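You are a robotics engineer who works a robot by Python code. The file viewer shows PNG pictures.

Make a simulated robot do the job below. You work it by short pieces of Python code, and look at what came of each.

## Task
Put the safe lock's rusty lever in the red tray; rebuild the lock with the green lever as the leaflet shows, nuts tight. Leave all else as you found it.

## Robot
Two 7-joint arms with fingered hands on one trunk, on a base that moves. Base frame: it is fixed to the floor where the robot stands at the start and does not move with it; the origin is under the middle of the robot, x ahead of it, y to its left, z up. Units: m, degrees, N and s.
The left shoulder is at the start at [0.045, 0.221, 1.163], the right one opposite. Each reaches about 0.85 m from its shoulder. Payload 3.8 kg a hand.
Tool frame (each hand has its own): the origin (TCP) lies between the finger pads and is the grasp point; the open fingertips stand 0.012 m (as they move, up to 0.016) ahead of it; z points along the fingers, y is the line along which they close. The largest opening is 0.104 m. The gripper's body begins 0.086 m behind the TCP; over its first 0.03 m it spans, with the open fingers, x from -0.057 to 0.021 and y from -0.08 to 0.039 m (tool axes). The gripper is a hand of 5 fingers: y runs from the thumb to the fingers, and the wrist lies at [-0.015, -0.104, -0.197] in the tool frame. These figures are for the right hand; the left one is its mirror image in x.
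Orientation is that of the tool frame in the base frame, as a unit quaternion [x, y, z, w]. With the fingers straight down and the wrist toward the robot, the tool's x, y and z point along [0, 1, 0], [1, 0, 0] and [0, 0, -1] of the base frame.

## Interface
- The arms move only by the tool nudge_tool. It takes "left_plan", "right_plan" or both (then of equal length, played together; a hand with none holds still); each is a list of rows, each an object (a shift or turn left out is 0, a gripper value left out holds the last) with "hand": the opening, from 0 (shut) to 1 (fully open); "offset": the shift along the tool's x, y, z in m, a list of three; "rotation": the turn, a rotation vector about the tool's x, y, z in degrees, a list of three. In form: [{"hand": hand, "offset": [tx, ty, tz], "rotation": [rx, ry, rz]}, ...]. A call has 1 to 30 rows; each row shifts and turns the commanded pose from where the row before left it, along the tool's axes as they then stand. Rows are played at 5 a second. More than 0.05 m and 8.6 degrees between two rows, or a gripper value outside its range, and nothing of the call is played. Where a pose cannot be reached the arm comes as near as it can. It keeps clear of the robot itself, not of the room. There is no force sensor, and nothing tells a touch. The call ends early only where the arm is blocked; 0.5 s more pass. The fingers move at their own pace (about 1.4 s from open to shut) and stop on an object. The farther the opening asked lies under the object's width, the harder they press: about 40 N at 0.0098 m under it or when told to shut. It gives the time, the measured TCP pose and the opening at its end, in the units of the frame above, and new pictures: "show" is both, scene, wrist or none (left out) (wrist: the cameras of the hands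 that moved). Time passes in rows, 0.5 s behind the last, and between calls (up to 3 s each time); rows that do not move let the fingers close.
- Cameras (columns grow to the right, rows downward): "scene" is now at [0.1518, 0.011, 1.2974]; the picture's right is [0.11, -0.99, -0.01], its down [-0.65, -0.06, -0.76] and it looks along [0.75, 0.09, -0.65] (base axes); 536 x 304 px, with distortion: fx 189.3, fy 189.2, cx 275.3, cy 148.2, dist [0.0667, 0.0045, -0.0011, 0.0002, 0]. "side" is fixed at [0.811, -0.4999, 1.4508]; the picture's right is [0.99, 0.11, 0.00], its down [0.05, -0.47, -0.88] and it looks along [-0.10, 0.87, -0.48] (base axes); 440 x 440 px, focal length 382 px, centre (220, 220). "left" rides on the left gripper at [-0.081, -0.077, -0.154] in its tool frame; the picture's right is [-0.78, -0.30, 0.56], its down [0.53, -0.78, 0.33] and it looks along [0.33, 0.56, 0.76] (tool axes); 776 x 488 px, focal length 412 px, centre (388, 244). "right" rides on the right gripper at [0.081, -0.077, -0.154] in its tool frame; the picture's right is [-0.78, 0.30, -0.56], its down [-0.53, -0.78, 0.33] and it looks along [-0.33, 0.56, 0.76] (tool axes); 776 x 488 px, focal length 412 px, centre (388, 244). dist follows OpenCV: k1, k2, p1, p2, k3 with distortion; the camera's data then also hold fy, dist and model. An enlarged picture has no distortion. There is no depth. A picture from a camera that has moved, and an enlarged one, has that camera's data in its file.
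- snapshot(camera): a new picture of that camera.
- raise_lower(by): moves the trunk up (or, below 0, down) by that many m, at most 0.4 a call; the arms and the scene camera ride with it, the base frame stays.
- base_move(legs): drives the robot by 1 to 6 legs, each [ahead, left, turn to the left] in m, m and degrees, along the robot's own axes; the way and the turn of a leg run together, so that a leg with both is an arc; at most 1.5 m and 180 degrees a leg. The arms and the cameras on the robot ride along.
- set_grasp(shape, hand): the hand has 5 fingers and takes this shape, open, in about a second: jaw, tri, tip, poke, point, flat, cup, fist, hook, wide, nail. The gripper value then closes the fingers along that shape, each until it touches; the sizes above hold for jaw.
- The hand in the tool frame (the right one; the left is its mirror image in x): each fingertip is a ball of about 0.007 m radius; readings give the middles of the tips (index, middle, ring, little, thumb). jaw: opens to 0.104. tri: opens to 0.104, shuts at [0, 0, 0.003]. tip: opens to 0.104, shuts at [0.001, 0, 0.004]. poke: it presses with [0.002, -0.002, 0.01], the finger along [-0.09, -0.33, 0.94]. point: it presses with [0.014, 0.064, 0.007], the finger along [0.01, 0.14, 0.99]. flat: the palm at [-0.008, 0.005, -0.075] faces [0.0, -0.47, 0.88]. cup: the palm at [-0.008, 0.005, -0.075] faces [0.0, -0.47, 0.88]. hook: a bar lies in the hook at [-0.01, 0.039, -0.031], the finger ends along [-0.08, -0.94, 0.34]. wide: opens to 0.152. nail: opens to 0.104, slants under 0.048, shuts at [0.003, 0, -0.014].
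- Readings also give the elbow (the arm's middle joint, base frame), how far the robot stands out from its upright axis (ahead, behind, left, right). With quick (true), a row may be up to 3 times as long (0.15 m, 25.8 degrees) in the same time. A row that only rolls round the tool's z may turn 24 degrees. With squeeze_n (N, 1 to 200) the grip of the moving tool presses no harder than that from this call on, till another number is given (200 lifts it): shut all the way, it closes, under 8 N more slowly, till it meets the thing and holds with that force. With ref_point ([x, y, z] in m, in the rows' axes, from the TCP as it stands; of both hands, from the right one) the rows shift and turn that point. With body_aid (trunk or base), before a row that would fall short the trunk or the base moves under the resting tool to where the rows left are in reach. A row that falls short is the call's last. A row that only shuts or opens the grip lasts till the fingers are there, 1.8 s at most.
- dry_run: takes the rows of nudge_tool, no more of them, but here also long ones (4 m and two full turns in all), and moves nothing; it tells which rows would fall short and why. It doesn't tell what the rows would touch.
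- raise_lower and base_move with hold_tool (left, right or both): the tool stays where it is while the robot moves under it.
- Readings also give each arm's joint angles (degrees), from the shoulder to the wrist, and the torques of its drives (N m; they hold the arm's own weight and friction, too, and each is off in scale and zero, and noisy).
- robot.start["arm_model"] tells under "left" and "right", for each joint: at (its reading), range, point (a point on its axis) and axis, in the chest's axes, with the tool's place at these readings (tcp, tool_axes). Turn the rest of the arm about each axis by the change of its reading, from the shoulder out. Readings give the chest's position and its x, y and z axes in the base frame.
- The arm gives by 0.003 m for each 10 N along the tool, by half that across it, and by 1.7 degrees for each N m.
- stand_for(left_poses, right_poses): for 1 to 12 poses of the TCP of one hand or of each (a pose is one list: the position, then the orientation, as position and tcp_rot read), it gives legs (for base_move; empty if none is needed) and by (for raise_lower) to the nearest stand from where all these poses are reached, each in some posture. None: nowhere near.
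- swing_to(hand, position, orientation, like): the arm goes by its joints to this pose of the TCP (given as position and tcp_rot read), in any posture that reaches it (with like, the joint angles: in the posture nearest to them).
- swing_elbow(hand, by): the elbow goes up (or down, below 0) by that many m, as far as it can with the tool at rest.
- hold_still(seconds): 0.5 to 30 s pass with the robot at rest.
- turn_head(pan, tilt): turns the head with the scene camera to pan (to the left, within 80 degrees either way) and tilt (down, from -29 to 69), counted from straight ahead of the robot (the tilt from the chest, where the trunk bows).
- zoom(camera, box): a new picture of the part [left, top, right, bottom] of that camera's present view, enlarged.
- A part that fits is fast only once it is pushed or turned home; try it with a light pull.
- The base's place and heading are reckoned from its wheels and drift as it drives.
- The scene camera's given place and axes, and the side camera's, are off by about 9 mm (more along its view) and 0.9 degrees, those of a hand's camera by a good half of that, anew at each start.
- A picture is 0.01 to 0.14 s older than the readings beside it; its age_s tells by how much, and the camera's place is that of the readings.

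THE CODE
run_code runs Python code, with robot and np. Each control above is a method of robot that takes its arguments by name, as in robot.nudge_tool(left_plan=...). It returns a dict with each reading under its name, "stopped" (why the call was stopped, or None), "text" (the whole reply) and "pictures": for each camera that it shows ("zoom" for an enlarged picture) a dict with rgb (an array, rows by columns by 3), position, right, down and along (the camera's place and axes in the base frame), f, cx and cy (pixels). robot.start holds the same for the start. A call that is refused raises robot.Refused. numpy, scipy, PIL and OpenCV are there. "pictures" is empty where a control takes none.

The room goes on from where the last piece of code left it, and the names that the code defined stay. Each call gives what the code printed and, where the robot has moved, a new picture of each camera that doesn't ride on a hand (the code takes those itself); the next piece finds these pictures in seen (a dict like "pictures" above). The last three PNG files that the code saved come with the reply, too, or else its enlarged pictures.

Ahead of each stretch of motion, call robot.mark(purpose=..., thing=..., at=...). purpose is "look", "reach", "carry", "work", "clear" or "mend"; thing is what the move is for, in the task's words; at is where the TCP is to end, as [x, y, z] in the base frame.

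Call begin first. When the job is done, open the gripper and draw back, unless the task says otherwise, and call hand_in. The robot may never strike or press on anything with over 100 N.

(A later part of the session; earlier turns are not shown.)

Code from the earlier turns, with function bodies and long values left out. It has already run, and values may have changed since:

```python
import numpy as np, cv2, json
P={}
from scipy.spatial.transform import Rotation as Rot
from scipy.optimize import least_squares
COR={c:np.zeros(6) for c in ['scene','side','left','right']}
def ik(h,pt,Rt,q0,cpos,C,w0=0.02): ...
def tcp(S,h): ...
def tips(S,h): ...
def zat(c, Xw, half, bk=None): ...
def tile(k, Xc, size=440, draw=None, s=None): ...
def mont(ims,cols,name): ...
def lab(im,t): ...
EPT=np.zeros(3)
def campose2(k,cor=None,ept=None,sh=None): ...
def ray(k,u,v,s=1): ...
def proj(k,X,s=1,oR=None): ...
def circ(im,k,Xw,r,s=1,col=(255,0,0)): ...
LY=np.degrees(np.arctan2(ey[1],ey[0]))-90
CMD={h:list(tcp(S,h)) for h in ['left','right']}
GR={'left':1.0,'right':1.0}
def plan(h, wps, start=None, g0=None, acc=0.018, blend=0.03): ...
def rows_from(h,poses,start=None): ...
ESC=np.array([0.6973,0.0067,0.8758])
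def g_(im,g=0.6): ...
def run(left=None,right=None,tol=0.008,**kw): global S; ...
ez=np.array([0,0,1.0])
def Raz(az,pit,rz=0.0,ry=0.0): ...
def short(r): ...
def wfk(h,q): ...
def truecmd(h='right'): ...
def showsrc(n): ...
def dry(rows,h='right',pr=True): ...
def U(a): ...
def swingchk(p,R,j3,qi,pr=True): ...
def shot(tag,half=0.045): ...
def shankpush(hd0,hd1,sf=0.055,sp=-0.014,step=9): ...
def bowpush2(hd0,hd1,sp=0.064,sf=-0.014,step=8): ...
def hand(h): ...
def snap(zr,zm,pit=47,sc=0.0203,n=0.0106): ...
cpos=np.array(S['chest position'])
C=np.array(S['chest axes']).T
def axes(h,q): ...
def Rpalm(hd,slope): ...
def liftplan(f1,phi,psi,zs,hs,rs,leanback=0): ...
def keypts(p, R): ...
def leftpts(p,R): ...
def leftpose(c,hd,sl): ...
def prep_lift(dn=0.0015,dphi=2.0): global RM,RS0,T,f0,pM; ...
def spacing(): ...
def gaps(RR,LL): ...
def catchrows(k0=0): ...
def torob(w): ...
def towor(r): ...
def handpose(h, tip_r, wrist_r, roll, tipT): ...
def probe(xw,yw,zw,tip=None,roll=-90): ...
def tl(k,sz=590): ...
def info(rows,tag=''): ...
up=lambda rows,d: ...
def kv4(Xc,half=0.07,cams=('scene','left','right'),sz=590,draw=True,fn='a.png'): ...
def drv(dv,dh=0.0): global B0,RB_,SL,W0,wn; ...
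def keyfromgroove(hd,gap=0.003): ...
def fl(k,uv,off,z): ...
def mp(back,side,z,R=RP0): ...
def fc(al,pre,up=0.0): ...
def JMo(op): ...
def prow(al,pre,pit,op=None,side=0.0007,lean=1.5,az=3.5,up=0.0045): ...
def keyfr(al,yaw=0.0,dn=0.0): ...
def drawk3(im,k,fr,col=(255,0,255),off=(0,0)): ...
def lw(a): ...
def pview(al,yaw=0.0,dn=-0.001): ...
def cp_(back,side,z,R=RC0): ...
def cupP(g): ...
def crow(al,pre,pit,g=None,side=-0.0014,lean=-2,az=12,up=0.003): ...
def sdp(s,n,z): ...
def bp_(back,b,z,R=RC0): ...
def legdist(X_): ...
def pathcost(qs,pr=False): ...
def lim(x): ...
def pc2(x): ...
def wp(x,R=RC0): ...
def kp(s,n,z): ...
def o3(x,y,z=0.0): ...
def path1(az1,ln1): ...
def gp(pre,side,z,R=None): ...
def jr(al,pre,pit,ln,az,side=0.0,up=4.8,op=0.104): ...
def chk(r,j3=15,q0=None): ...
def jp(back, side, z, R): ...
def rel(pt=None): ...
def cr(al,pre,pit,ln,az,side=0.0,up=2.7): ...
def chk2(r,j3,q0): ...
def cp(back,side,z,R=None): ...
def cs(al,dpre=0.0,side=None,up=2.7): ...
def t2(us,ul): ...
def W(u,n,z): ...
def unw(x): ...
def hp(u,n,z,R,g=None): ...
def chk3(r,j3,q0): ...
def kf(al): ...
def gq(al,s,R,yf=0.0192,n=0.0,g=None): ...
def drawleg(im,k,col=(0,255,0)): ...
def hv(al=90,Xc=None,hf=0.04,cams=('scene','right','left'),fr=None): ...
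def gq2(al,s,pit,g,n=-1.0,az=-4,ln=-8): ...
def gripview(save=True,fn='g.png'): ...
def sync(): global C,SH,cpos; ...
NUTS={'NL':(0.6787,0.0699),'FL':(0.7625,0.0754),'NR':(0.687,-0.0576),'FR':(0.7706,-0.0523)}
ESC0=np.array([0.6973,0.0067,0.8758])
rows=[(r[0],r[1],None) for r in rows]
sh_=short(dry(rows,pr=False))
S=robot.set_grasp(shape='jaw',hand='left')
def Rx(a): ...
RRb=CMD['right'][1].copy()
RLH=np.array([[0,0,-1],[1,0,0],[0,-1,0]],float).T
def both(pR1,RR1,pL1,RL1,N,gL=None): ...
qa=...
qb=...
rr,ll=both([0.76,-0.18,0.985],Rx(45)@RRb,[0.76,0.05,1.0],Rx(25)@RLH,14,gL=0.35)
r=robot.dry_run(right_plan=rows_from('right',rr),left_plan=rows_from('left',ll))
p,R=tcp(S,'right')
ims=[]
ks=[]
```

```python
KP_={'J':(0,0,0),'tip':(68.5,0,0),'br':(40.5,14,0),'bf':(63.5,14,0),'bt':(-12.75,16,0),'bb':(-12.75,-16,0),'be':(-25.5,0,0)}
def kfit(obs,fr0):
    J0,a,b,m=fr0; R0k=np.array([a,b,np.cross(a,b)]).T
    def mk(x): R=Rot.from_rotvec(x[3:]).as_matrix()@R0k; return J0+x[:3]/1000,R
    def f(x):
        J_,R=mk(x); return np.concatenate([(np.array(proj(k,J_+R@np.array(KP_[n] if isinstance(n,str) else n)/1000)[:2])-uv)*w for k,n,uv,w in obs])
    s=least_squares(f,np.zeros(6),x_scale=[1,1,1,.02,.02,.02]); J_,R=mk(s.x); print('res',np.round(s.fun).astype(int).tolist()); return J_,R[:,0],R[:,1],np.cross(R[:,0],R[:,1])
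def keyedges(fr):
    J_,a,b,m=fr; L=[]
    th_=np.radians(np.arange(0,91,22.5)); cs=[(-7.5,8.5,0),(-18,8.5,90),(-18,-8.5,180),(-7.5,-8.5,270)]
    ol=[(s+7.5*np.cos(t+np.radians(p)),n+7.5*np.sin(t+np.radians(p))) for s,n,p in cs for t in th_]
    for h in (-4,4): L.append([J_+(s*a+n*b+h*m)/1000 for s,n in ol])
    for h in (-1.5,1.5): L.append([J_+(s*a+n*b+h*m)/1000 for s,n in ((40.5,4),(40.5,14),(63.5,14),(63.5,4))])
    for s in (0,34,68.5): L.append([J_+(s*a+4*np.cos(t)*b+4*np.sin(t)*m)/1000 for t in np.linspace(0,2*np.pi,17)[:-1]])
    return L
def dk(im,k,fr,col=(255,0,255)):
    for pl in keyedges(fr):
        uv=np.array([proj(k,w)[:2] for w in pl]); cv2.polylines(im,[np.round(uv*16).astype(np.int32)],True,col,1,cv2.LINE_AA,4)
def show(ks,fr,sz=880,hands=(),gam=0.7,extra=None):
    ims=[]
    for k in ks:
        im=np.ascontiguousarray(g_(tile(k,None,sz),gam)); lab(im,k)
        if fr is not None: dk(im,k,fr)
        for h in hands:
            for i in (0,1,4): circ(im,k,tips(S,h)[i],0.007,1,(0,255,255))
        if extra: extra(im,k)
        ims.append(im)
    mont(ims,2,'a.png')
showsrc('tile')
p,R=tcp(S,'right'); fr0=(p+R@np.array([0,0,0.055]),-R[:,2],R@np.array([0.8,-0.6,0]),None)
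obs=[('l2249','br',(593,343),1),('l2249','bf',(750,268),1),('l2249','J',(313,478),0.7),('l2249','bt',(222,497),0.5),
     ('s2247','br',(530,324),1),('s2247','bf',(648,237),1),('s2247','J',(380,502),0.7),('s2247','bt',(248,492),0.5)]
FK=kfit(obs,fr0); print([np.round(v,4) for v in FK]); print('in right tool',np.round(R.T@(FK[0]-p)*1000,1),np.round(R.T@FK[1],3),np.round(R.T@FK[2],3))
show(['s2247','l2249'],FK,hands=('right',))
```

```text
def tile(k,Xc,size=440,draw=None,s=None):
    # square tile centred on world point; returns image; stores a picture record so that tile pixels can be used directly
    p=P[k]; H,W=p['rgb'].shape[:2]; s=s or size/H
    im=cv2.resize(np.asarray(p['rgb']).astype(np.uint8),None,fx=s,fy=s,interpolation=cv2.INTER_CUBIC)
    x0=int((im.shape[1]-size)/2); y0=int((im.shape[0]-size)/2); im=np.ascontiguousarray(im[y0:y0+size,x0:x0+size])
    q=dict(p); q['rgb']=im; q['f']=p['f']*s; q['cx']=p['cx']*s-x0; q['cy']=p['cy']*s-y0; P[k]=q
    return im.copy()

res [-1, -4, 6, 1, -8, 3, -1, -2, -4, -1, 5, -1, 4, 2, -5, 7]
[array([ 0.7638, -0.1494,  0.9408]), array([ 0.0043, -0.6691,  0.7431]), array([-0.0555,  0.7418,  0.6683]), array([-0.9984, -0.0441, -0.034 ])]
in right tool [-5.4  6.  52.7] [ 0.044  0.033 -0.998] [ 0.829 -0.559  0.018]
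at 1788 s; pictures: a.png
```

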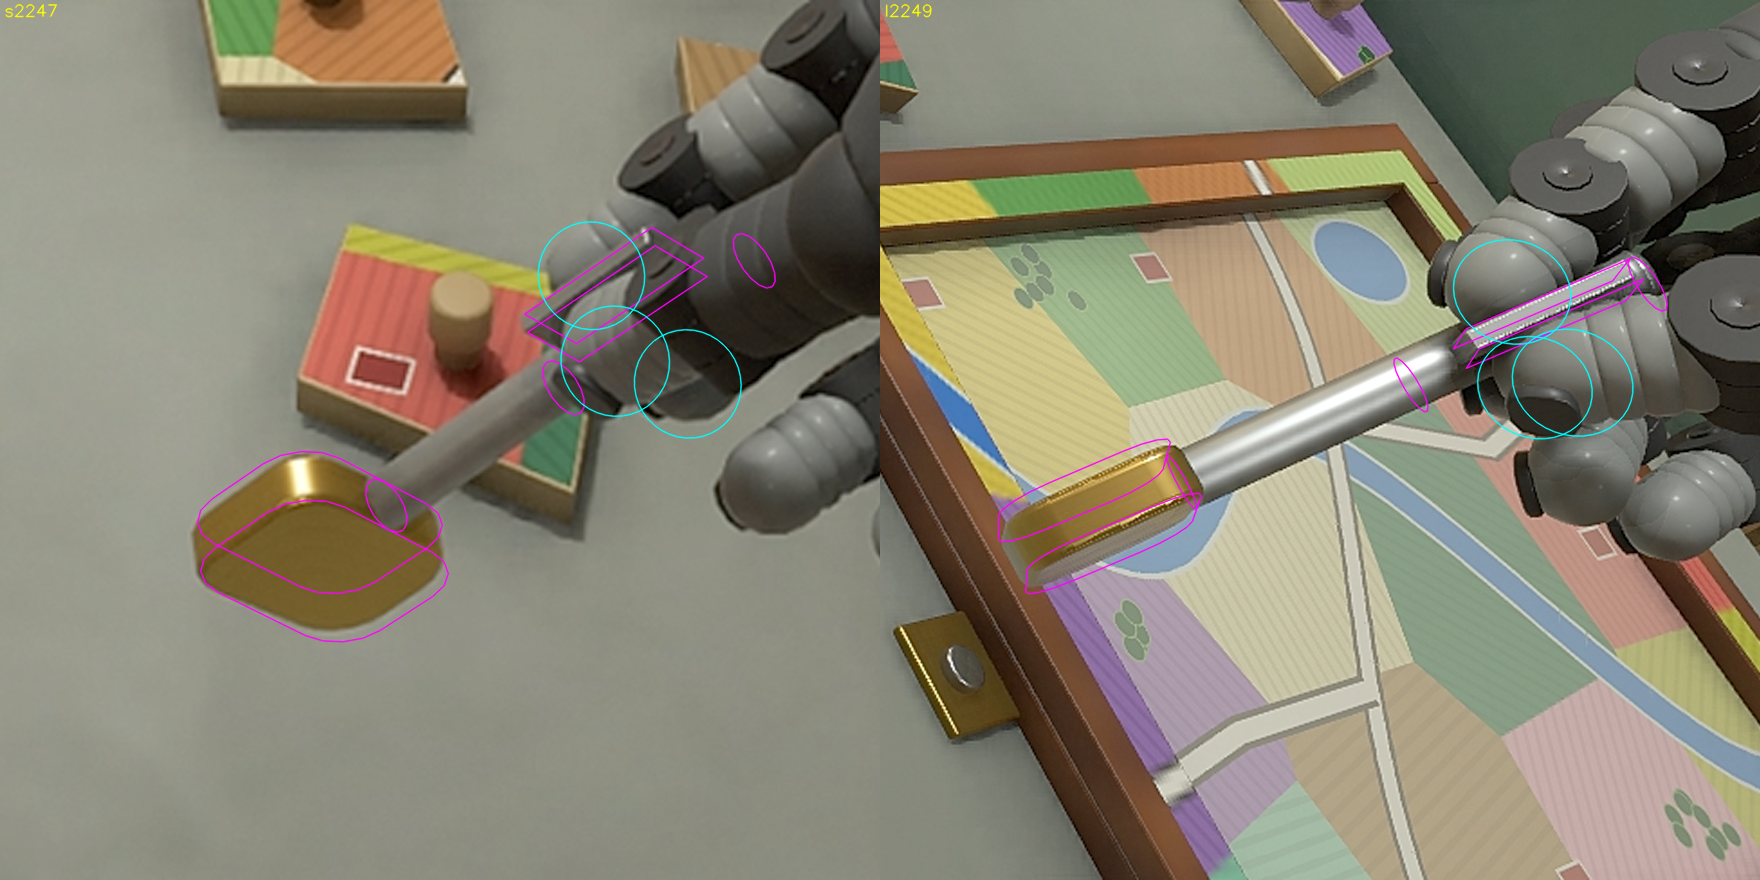

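```python
def totool(fr,h):
    p,R=tcp(S,h); return (R.T@(fr[0]-p),)+tuple(R.T@v for v in fr[1:])
def fromtool(ft,p,R): return (p+R@ft[0],)+tuple(R@v for v in ft[1:])
KR_=totool(FK,'right')
def lgrasp(fr,dl=18,s=-9.0,back=0.0):
    J_,a,b,m=fr; t=np.radians(dl); z=a*np.cos(t)-b*np.sin(t); y=-m; x=np.cross(y,z); R=np.array([x,y,z]).T
    return J_+s/1000*a-R@np.array([0.0,0.0,0.0033+back/1000]),R
pR1=np.array([0.76,-0.19,1.005]); RR1=Rx(75)@RRb
frp=fromtool(KR_,pR1,RR1); print([np.round(v,3) for v in frp]); pL1,RL1=lgrasp(frp,back=42); print(np.round(pL1,3),np.round(RL1,2))
qb=np.array(S['left_joint angles'],float); qb,e=ik('left',pL1,RL1,qb,cpos,C); print(qb.round(),e)
for dl in (0,18,28):
    a=-ez; b=-U(LY); pp,RR_=lgrasp((np.array([0.696,0.002,0.894]),a,b,np.cross(a,b)),dl); qq,e=ik('left',pp,RR_,np.array([20,60,-20,110,30,-90,-30.]),cpos,C); print(dl,qq.round(),round(e,1),np.round(wfk('left',qq)[2][3],3))
rr,ll=both(pR1,RR1,pL1,RL1,12,gL=0.3)
r=robot.dry_run(right_plan=rows_from('right',rr),left_plan=rows_from('left',ll)); print(r['text'][:200]); assert 'fall short' not in r['text']
robot.mark(purpose='reach',thing='key',at=[float(a) for a in lgrasp(frp)[0]])
run(right=rr,left=ll); print(S['right_fingertips'],S['left_fingertips'])
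FK=fromtool(KR_,*tcp(S,'right')); ks=[zat(c,FK[0]+0.012*FK[1],0.055) for c in ('scene','left','right','side')]; print(ks)
show(ks,FK,hands=('left',))
```

```text
[array([ 0.765, -0.142,  0.983]), array([ 0.007, -0.952,  0.305]), array([-0.05 ,  0.304,  0.951]), array([-0.999, -0.022, -0.046])]
[ 0.764 -0.088  0.98 ] [[ 0.05  1.    0.02]
 [ 0.01  0.02 -1.  ]
 [-1.    0.05 -0.  ]]
[ -5.  14. -11. 105.  98. -38.   3.] 0.012070502578270597
0 [ 17.  34. -23. 114.  68. -85. -48.] 0.0 [0.432 0.27  1.015]
18 [  8.  44. -25. 127.  58. -67. -50.] 0.0 [0.393 0.31  1.034]
28 [  4.  50. -28. 132.  49. -55. -48.] 0.0 [0.376 0.332 1.053]
every row is in reach
left fingertips at the last pose, as now bent (base frame): [[0.788, -0.093, 0.987], [0.79, -0.093, 0.97], [0.791, -0.089, 0.954], [0.794, -0.076, 0.938], [0.739, -0.093, 0.979]]
left t=1790.8 cmd=[ 0.7637 -0.088   0.98  ] err_mm=[ 0.5 -1.3  0.9] err_deg=[ 0.01 -0.18 -0.04] w=0.032 q=[-4.6, 15.5, -12.1, 105.3, 99.8, -36.3, 3.2] tq=[6.93, 1.49, 2.72, 8.22, 0.65, 0.13, 0.14] stopped=None
right t=1790.8 cmd=[ 0.76  -0.19   1.005] err_mm=[-1.2  0.8 -0.8] err_deg=[-0.2  -0.22  0.13] w=0.0 q=[-0.9, 12.5, 1.2, 123.9, 52.0, -73.4, 65.8] tq=[5.98, 2.16, 3.24, 8.38, 0.87, 1.26, 0.12] stopped=None
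[[0.0078, 0.0053, 0.0056], [-0.011, 0.0053, 0.002], [-0.0269, -0.0002, -0.0005], [-0.043, 0.002, -0.0121], [-0.0001, -0.0049, 0.0031]] [[-0.0064, 0.0226, 0.004], [0.0111, 0.0236, 0.0038], [0.0264, 0.0241, 0.0002], [0.0431, 0.0262, -0.012], [-0.0004, -0.0243, 0.0035]]
['s2251', 'l2253', 'r2255', 'd2257']
at 1791 s; pictures: scene, side, a.png
```

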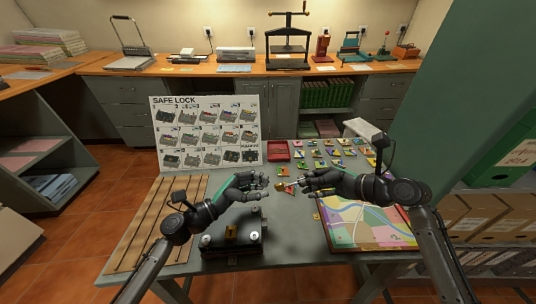

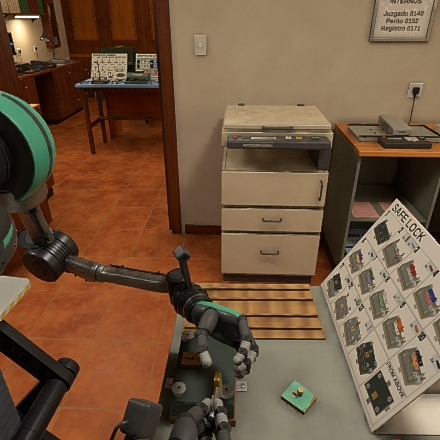

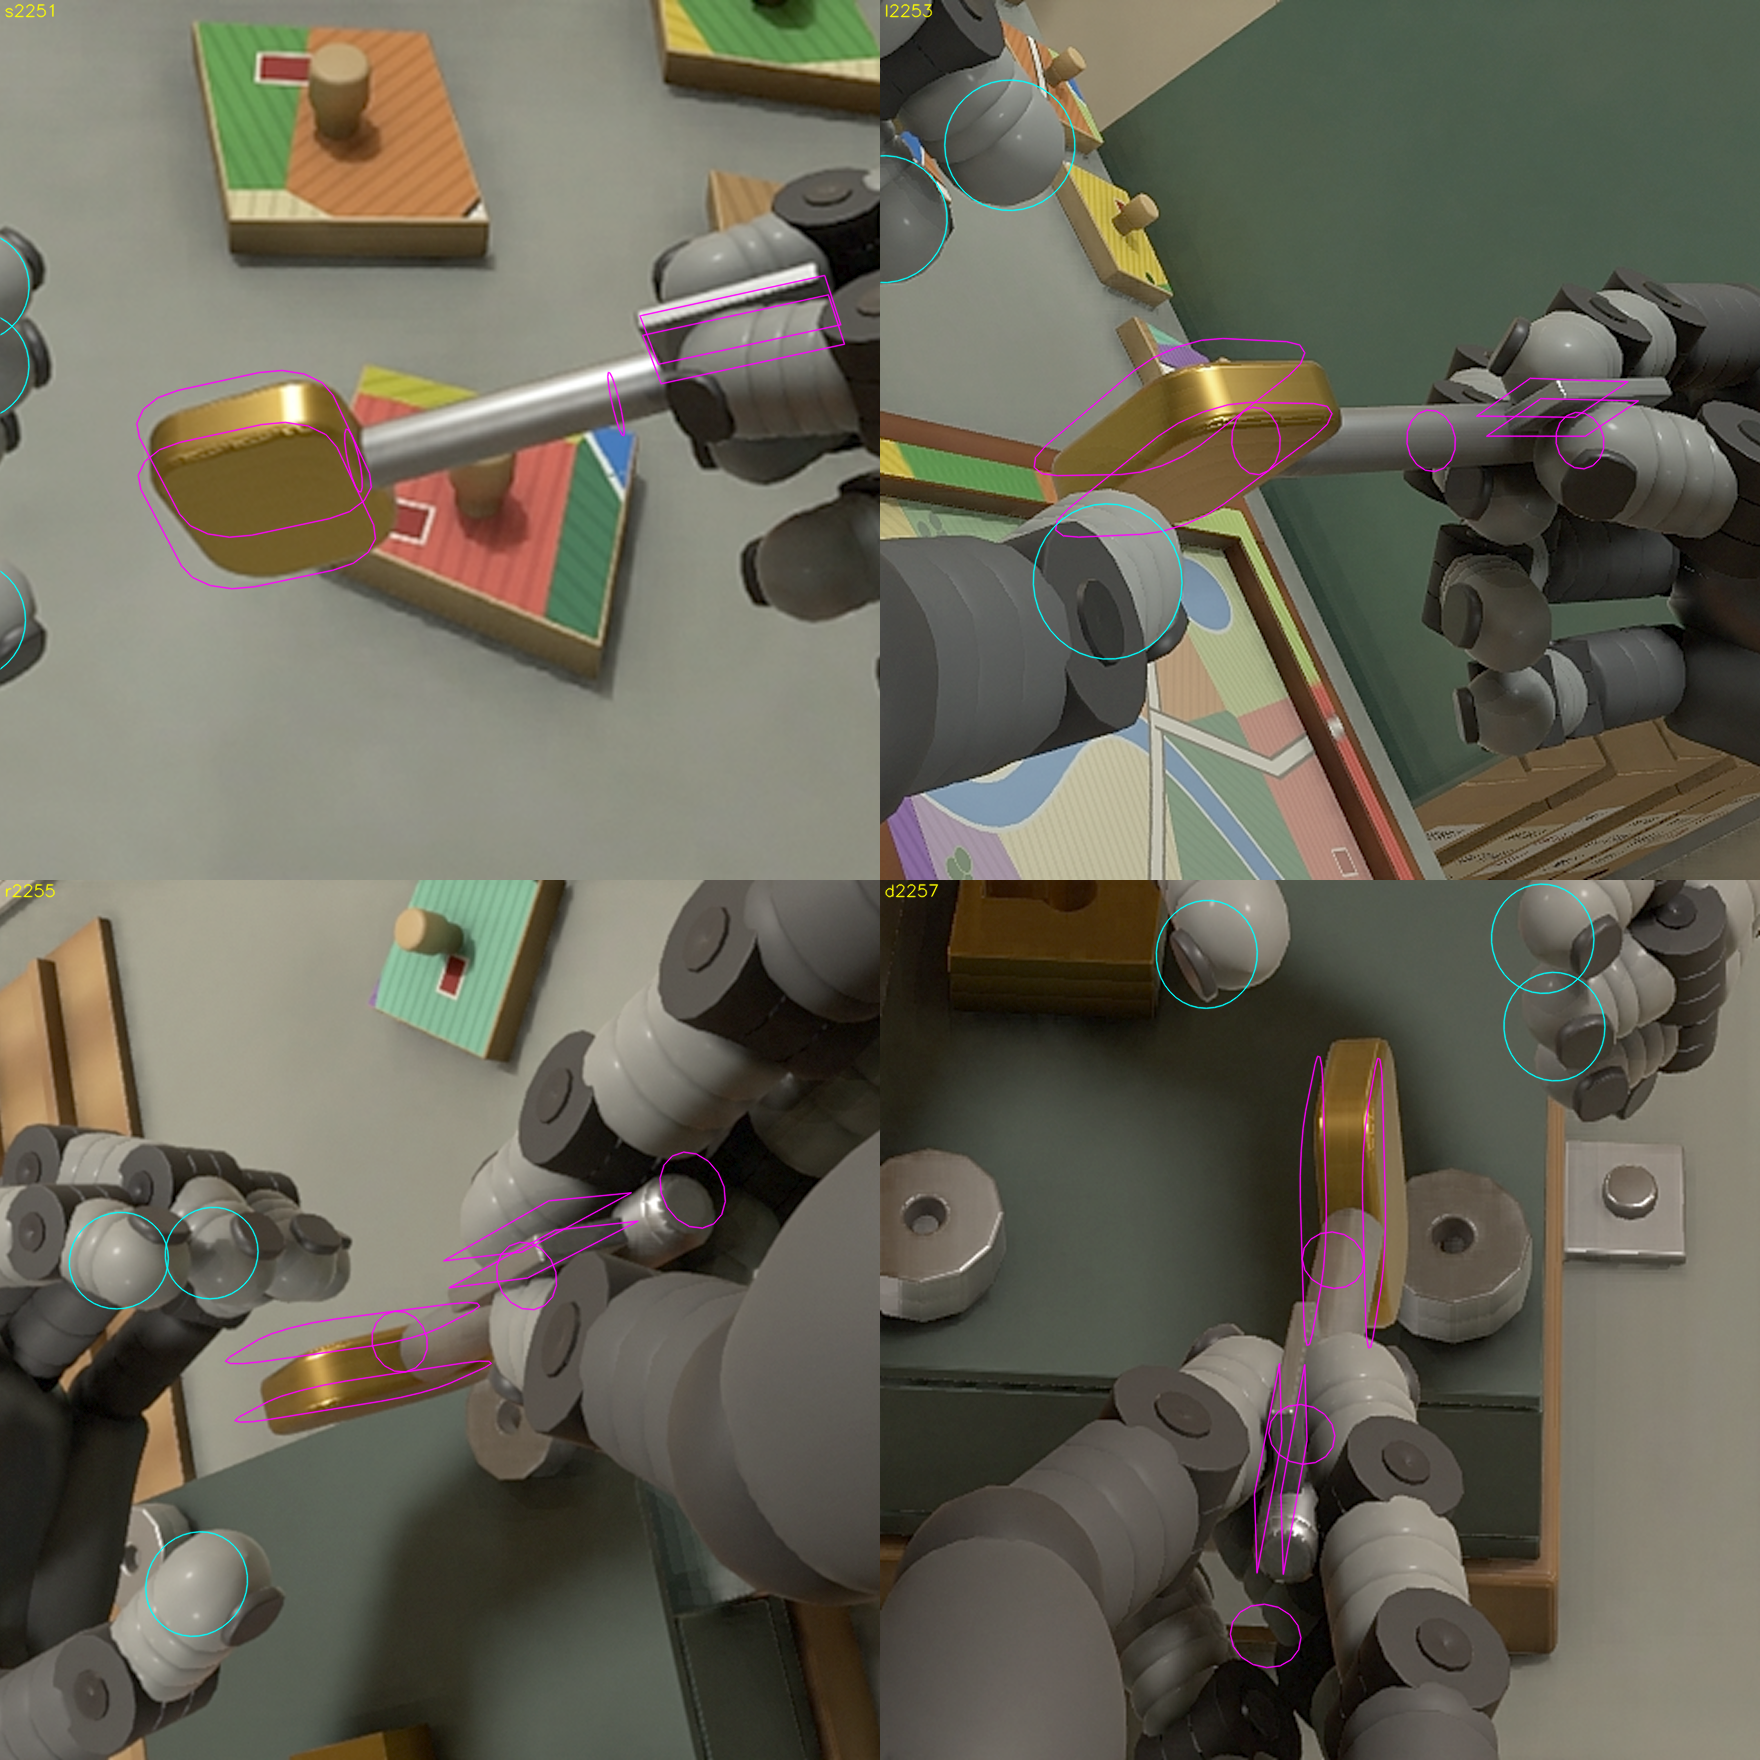

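```python
def keyedges(fr):
    J_,a,b,m=fr; L=[]
    th_=np.radians(np.arange(0,91,22.5)); cs=[(-7.5,8.5,0),(-18,8.5,90),(-18,-8.5,180),(-7.5,-8.5,270)]
    ol=[(s+7.5*np.cos(t+np.radians(p)),n+7.5*np.sin(t+np.radians(p))) for s,n,p in cs for t in th_]
    for h in (-3.2,3.2): L.append([J_+(s*a+n*b+h*m)/1000 for s,n in ol])
    for h in (-1.5,1.5): L.append([J_+(s*a+n*b+h*m)/1000 for s,n in ((40.5,4),(40.5,14),(63.5,14),(63.5,4))])
    for s in (0,34,68.5): L.append([J_+(s*a+4*np.cos(t)*b+4*np.sin(t)*m)/1000 for t in np.linspace(0,2*np.pi,17)[:-1]])
    return L
obs=[('s2251','br',(641,320),1),('s2251','bf',(817,271),1),('s2251','J',(368,463),0.7),('s2251','bt',(236,414),0.7),
     ('l2253','br',(683,390),1),('l2253','bf',(787,389),1),('l2253','bt',(318,391),0.5),
     ('r2255','bf',(537,368),0.3),('r2255','tip',(690,320),0.3),('r2255','J',(430,472),0.3),('r2255','bt',(300,505),0.3)]
FK=kfit(obs,FK); print([np.round(v,4) for v in FK]); KR_=totool(FK,'right'); print([np.round(v,4) for v in KR_])
pg,Rg=lgrasp(FK,dl=18); print(np.round(pg,4),np.round(Rg,3))
show(['s2251','l2253','r2255'],FK,hands=('left','right'))
```

```text
res [-2, 3, 2, 3, 8, 2, -1, 5, -12, -2, 2, -2, 18, -4, -8, -1, -9, 5, 0, -8, -4, -7]
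[array([ 0.7646, -0.1445,  0.9791]), array([-0.0527, -0.8993,  0.4342]), array([-0.0526,  0.4367,  0.8981]), array([-0.9972,  0.0245, -0.0703])]
[array([-0.0077,  0.0088,  0.0502]), array([ 0.1299, -0.0884, -0.9876]), array([ 0.8164, -0.5557,  0.1572]), array([-0.5627, -0.8267,  0.    ])]
[ 0.7652 -0.1332  0.9748] [[ 0.066  0.997 -0.034]
 [-0.137 -0.025 -0.99 ]
 [-0.988  0.07   0.135]]
at 1791 s; pictures: a.png
```

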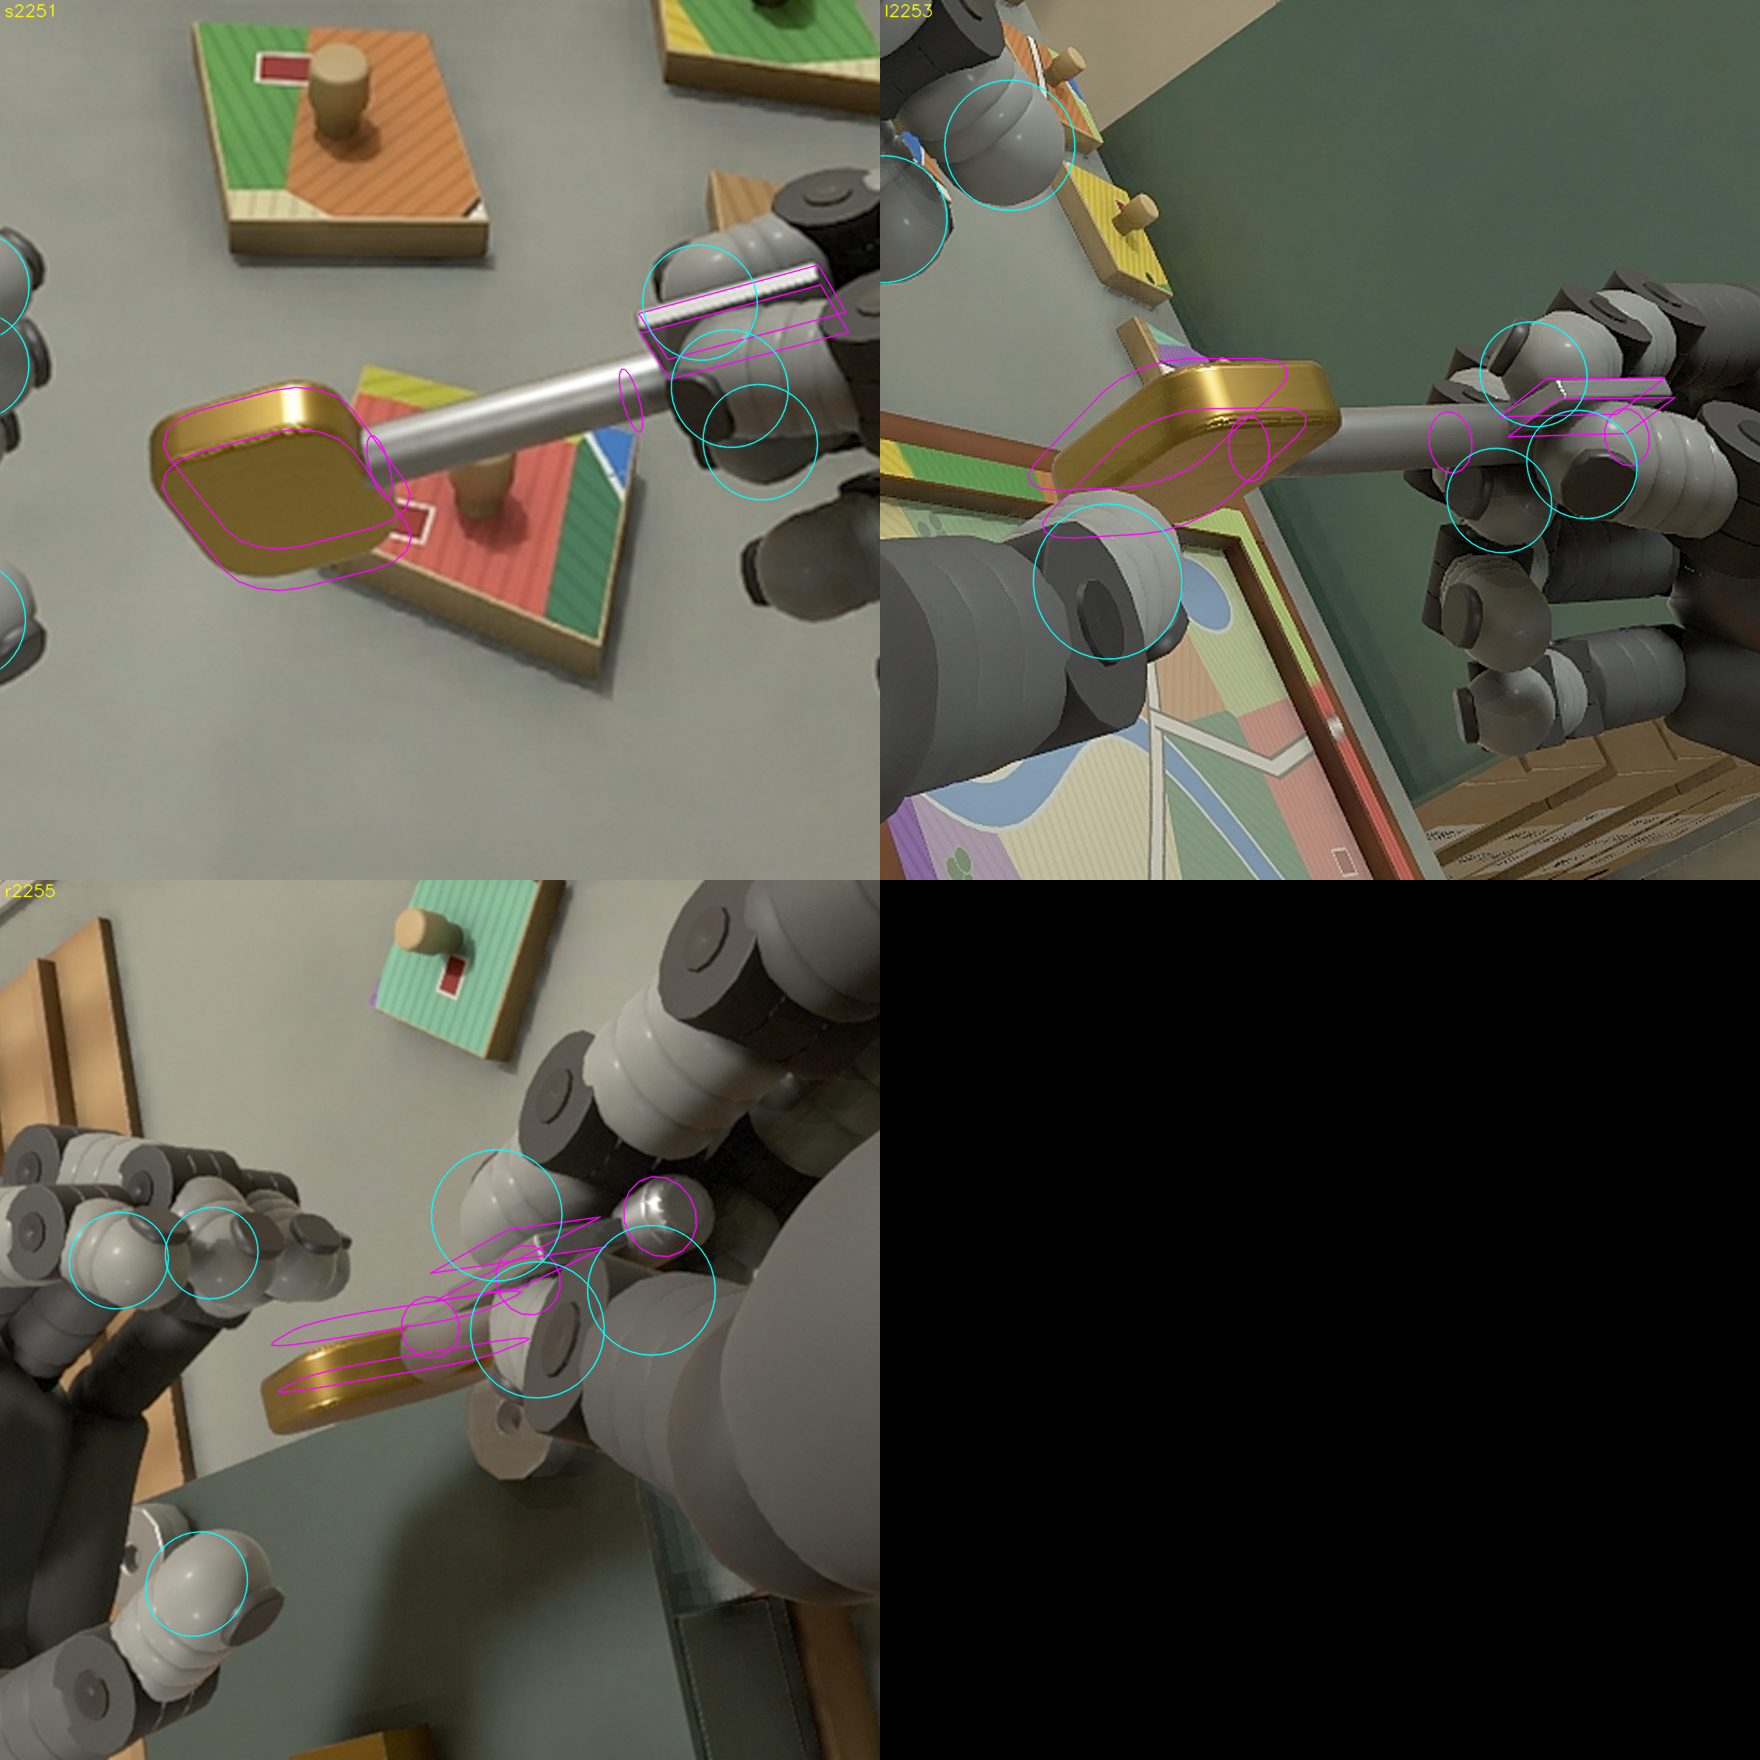

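```python
def bowpts(fr):
    J_,a,b,m=fr; th_=np.radians(np.arange(0,91,15)); cs=[(-7.5,8.5,0),(-18,8.5,90),(-18,-8.5,180),(-7.5,-8.5,270)]; o=[]
    for r,h in ((7.5,2.7),(7.5,-2.7),(6.7,3.5),(6.7,-3.5)):
        o+=[(s+r*np.cos(t+np.radians(p)),n+r*np.sin(t+np.radians(p)),h) for s,n,p in cs for t in th_]
    return J_+np.array(o)@np.array([a,b,m])/1000
def projs(k,Xs):
    o,R=campose2(k); c=(np.atleast_2d(Xs)-o)@R; p=P[k]; return np.column_stack([p['f']*c[:,0]/c[:,2]+p['cx']-.5,p['f']*c[:,1]/c[:,2]+p['cy']-.5]),c[:,2]
from scipy.spatial import ConvexHull
def kfit2(D,fr0,offs=None,prior=None):
    J0,a,b,m=fr0; R0k=np.array([a,b,np.cross(a,b)]).T; offs=offs or {}
    def mk(x): R=Rot.from_rotvec(x[3:]).as_matrix()@R0k; return (J0+x[:3]/1000,R[:,0],R[:,1],R[:,2])
    def f(x):
        fr=mk(x); out=[]
        for k,d in D.items():
            w=d.get('w',1.0); of=np.array(offs.get(k,(0,0)),float)
            if d.get('bow'):
                H=ConvexHull(projs(k,bowpts(fr))[0]+of).equations; out+=[w*(H[:,:2]@np.array(u,float)+H[:,2]).max() for u in d['bow']]
            if d.get('shank'):
                o,R=campose2(k)
                for u in d['shank']:
                    _,dr=ray(k,*(np.array(u,float)-of)); n=np.cross(dr,fr[1]); n/=np.linalg.norm(n); out.append(w*(abs((fr[0]-o)@n)-0.004)*P[k]['f']/np.linalg.norm(fr[0]+0.03*fr[1]-o))
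            for n,uv in d.get('pts',[]):
                out+=list(w*(projs(k,fr[0]+np.array(KP_[n] if isinstance(n,str) else n)@np.array(fr[1:])/1000)[0][0]+of-uv))
        if prior is not None: out+=list(x*np.array(prior))
        return np.array(out)
    s=least_squares(f,np.zeros(6),x_scale=[1,1,1,.02,.02,.02],diff_step=None,loss='soft_l1',f_scale=4); print('res',np.round(s.fun).astype(int).tolist()); return mk(s.x)
D={'s2251':dict(bow=[(150,455),(165,418),(230,395),(300,381),(345,402),(397,508),(380,545),(265,577),(225,565),(175,512)],shank=[(400,424),(620,361),(400,479),(640,416)],pts=[('br',(641,320)),('bf',(817,271))]),
   'l2253':dict(bow=[(172,478),(200,436),(280,374),(340,361),(435,362),(460,410),(440,440),(320,513)],shank=[(480,407),(590,404),(430,478),(540,472)],pts=[('br',(683,390)),('bf',(787,389))]),
   'r2255':dict(w=0.35,bow=[(262,515),(300,472),(390,449),(280,555),(380,531),(470,497)],pts=[('bf',(537,368)),('tip',(690,320))])}
FK=kfit2(D,FK,offs={'r2255':(18,8)}); print([np.round(v,4) for v in FK]); KR_=totool(FK,'right'); print([np.round(v,4) for v in KR_])
pg,Rg=lgrasp(FK,dl=18); print(np.round(pg,4),np.round(Rg,3))
show(['s2251','l2253','r2255'],FK,hands=('left','right'))
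```

```text
res [1, 0, 0, 2, 2, 2, 1, 1, -5, -2, -8, -1, -4, -7, 4, -1, 12, 1, 0, 1, 2, -3, 2, 3, 1, 0, -1, 0, 4, 3, 1, -2, 3, -2, -1, 0, 0, 3, 2, -1, 0, -1, -2, 3]
[array([ 0.7631, -0.1431,  0.9826]), array([-0.0091, -0.9278,  0.373 ]), array([-0.1178,  0.3714,  0.921 ]), array([-0.993 , -0.0356, -0.1127])]
[array([-0.0052,  0.0056,  0.0505]), array([ 0.0951, -0.0165, -0.9953]), array([ 0.7873, -0.6107,  0.0853]), array([-0.6092, -0.7917, -0.0451])]
[ 0.7631 -0.1314  0.9791] [[ 0.115  0.993  0.028]
 [-0.067  0.036 -0.997]
 [-0.991  0.113  0.07 ]]
at 1791 s; pictures: a.png
```

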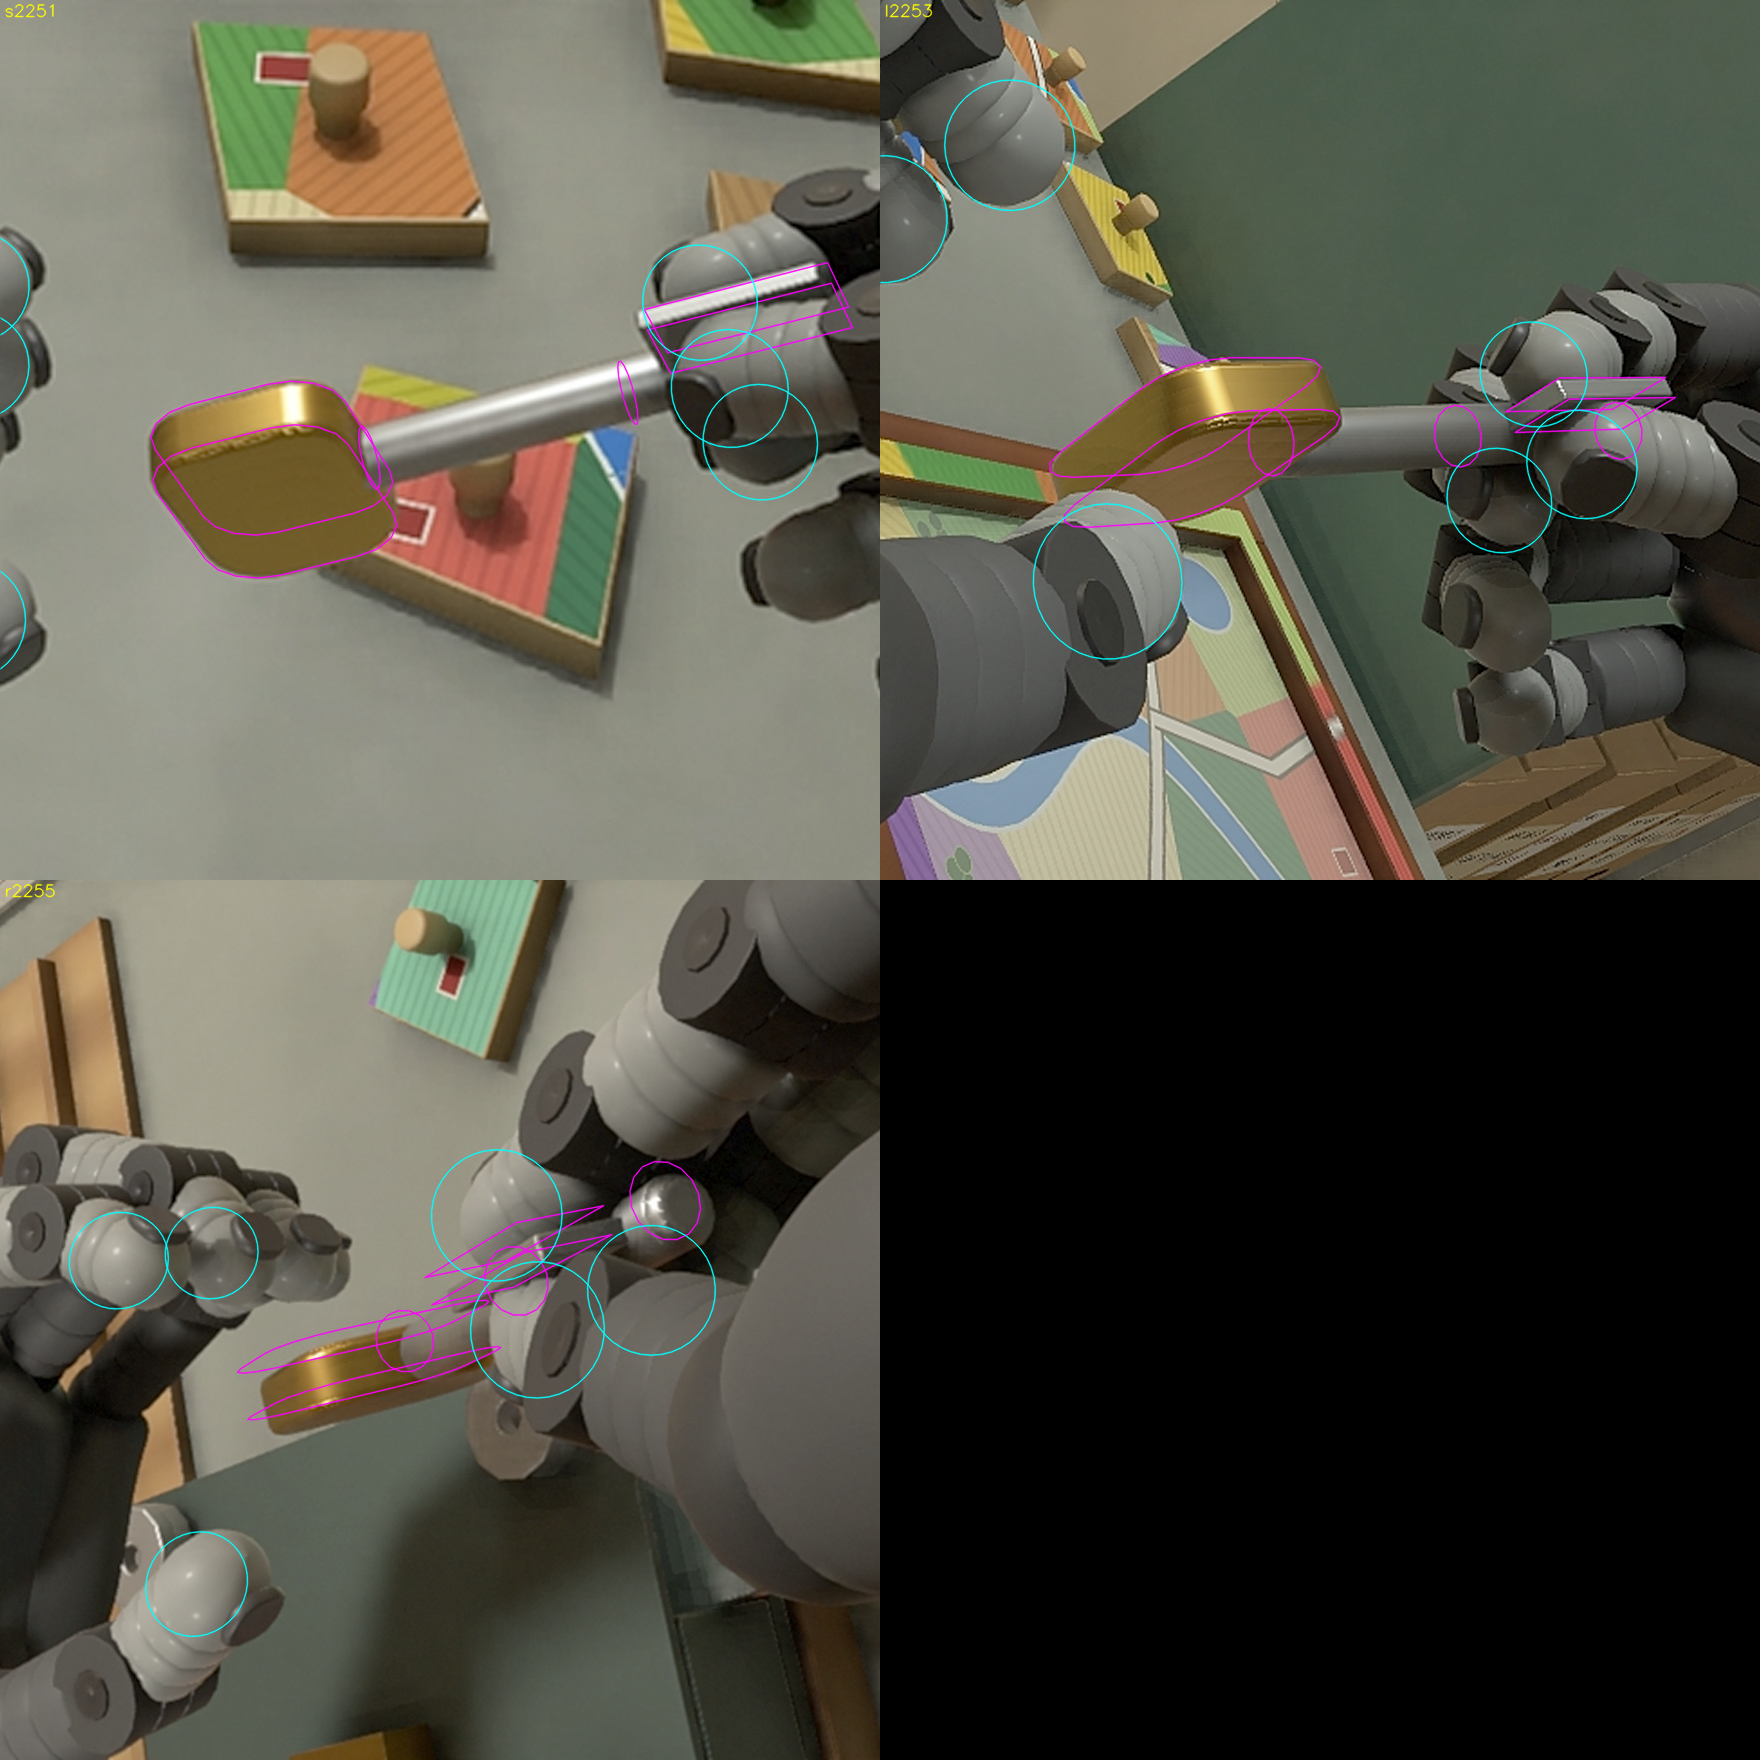

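```python
DL=20
rows=[lgrasp(FK,DL,back=b)+(g,) for b,g in ((38,0.3),(30,0.3),(20,0.27),(11,0.24),(4.5,0.21),(1,0.19),(0,0.19))]
# blend the first rows from the present pose
pL,RL_=CMD['left']; p_a,R_a=lgrasp(FK,DL,back=42); dp=pL-p_a; dv=Rot.from_matrix(RL_@R_a.T).as_rotvec()
rows=[(r[0]+dp*w,Rot.from_rotvec(dv*w).as_matrix()@r[1],r[2]) for r,w in zip(rows,(0.7,0.3,0.05,0,0,0,0))]
sh_=short(dry(rows,'left',pr=False)); assert sh_=='OK',sh_
robot.mark(purpose='reach',thing='key',at=[float(a) for a in rows[-1][0]])
run(left=rows)
def kk_(fr,w): v=w-fr[0]; return np.round([v@fr[1]*1000,v@fr[2]*1000,v@fr[3]*1000],1)
print([kk_(FK,t).tolist() for t in tips(S,'left')],S['right_fingertips'])
ks=[zat(c,FK[0]-0.005*FK[1],0.04) for c in ('scene','left','right','side')]; print(ks)
show(ks,FK,hands=('left',))
```

```text
left t=1792.5 cmd=[ 0.7631 -0.1314  0.9792] err_mm=[ 0.5 -1.9 -1.5] err_deg=[ 0.05  0.14 -0.16] w=0.0205 q=[-2.8, 12.3, -18.1, 101.7, 106.0, -31.4, -7.9] tq=[8.11, -0.21, 1.85, 8.02, 0.55, 0.0, 0.09] stopped=None
[[-5.3, 2.9, -17.8], [-11.4, -12.8, -17.0], [-19.8, -27.2, -16.9], [-36.6, -37.0, -19.8], [-8.2, -1.7, 15.6]] [[0.0064, 0.0059, 0.0041], [-0.011, 0.0053, 0.002], [-0.0269, -0.0002, -0.0005], [-0.043, 0.002, -0.0121], [-0.0001, -0.0049, 0.0031]]
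['s2259', 'l2261', 'r2263', 'd2265']
at 1793 s; pictures: scene, side, a.png
```

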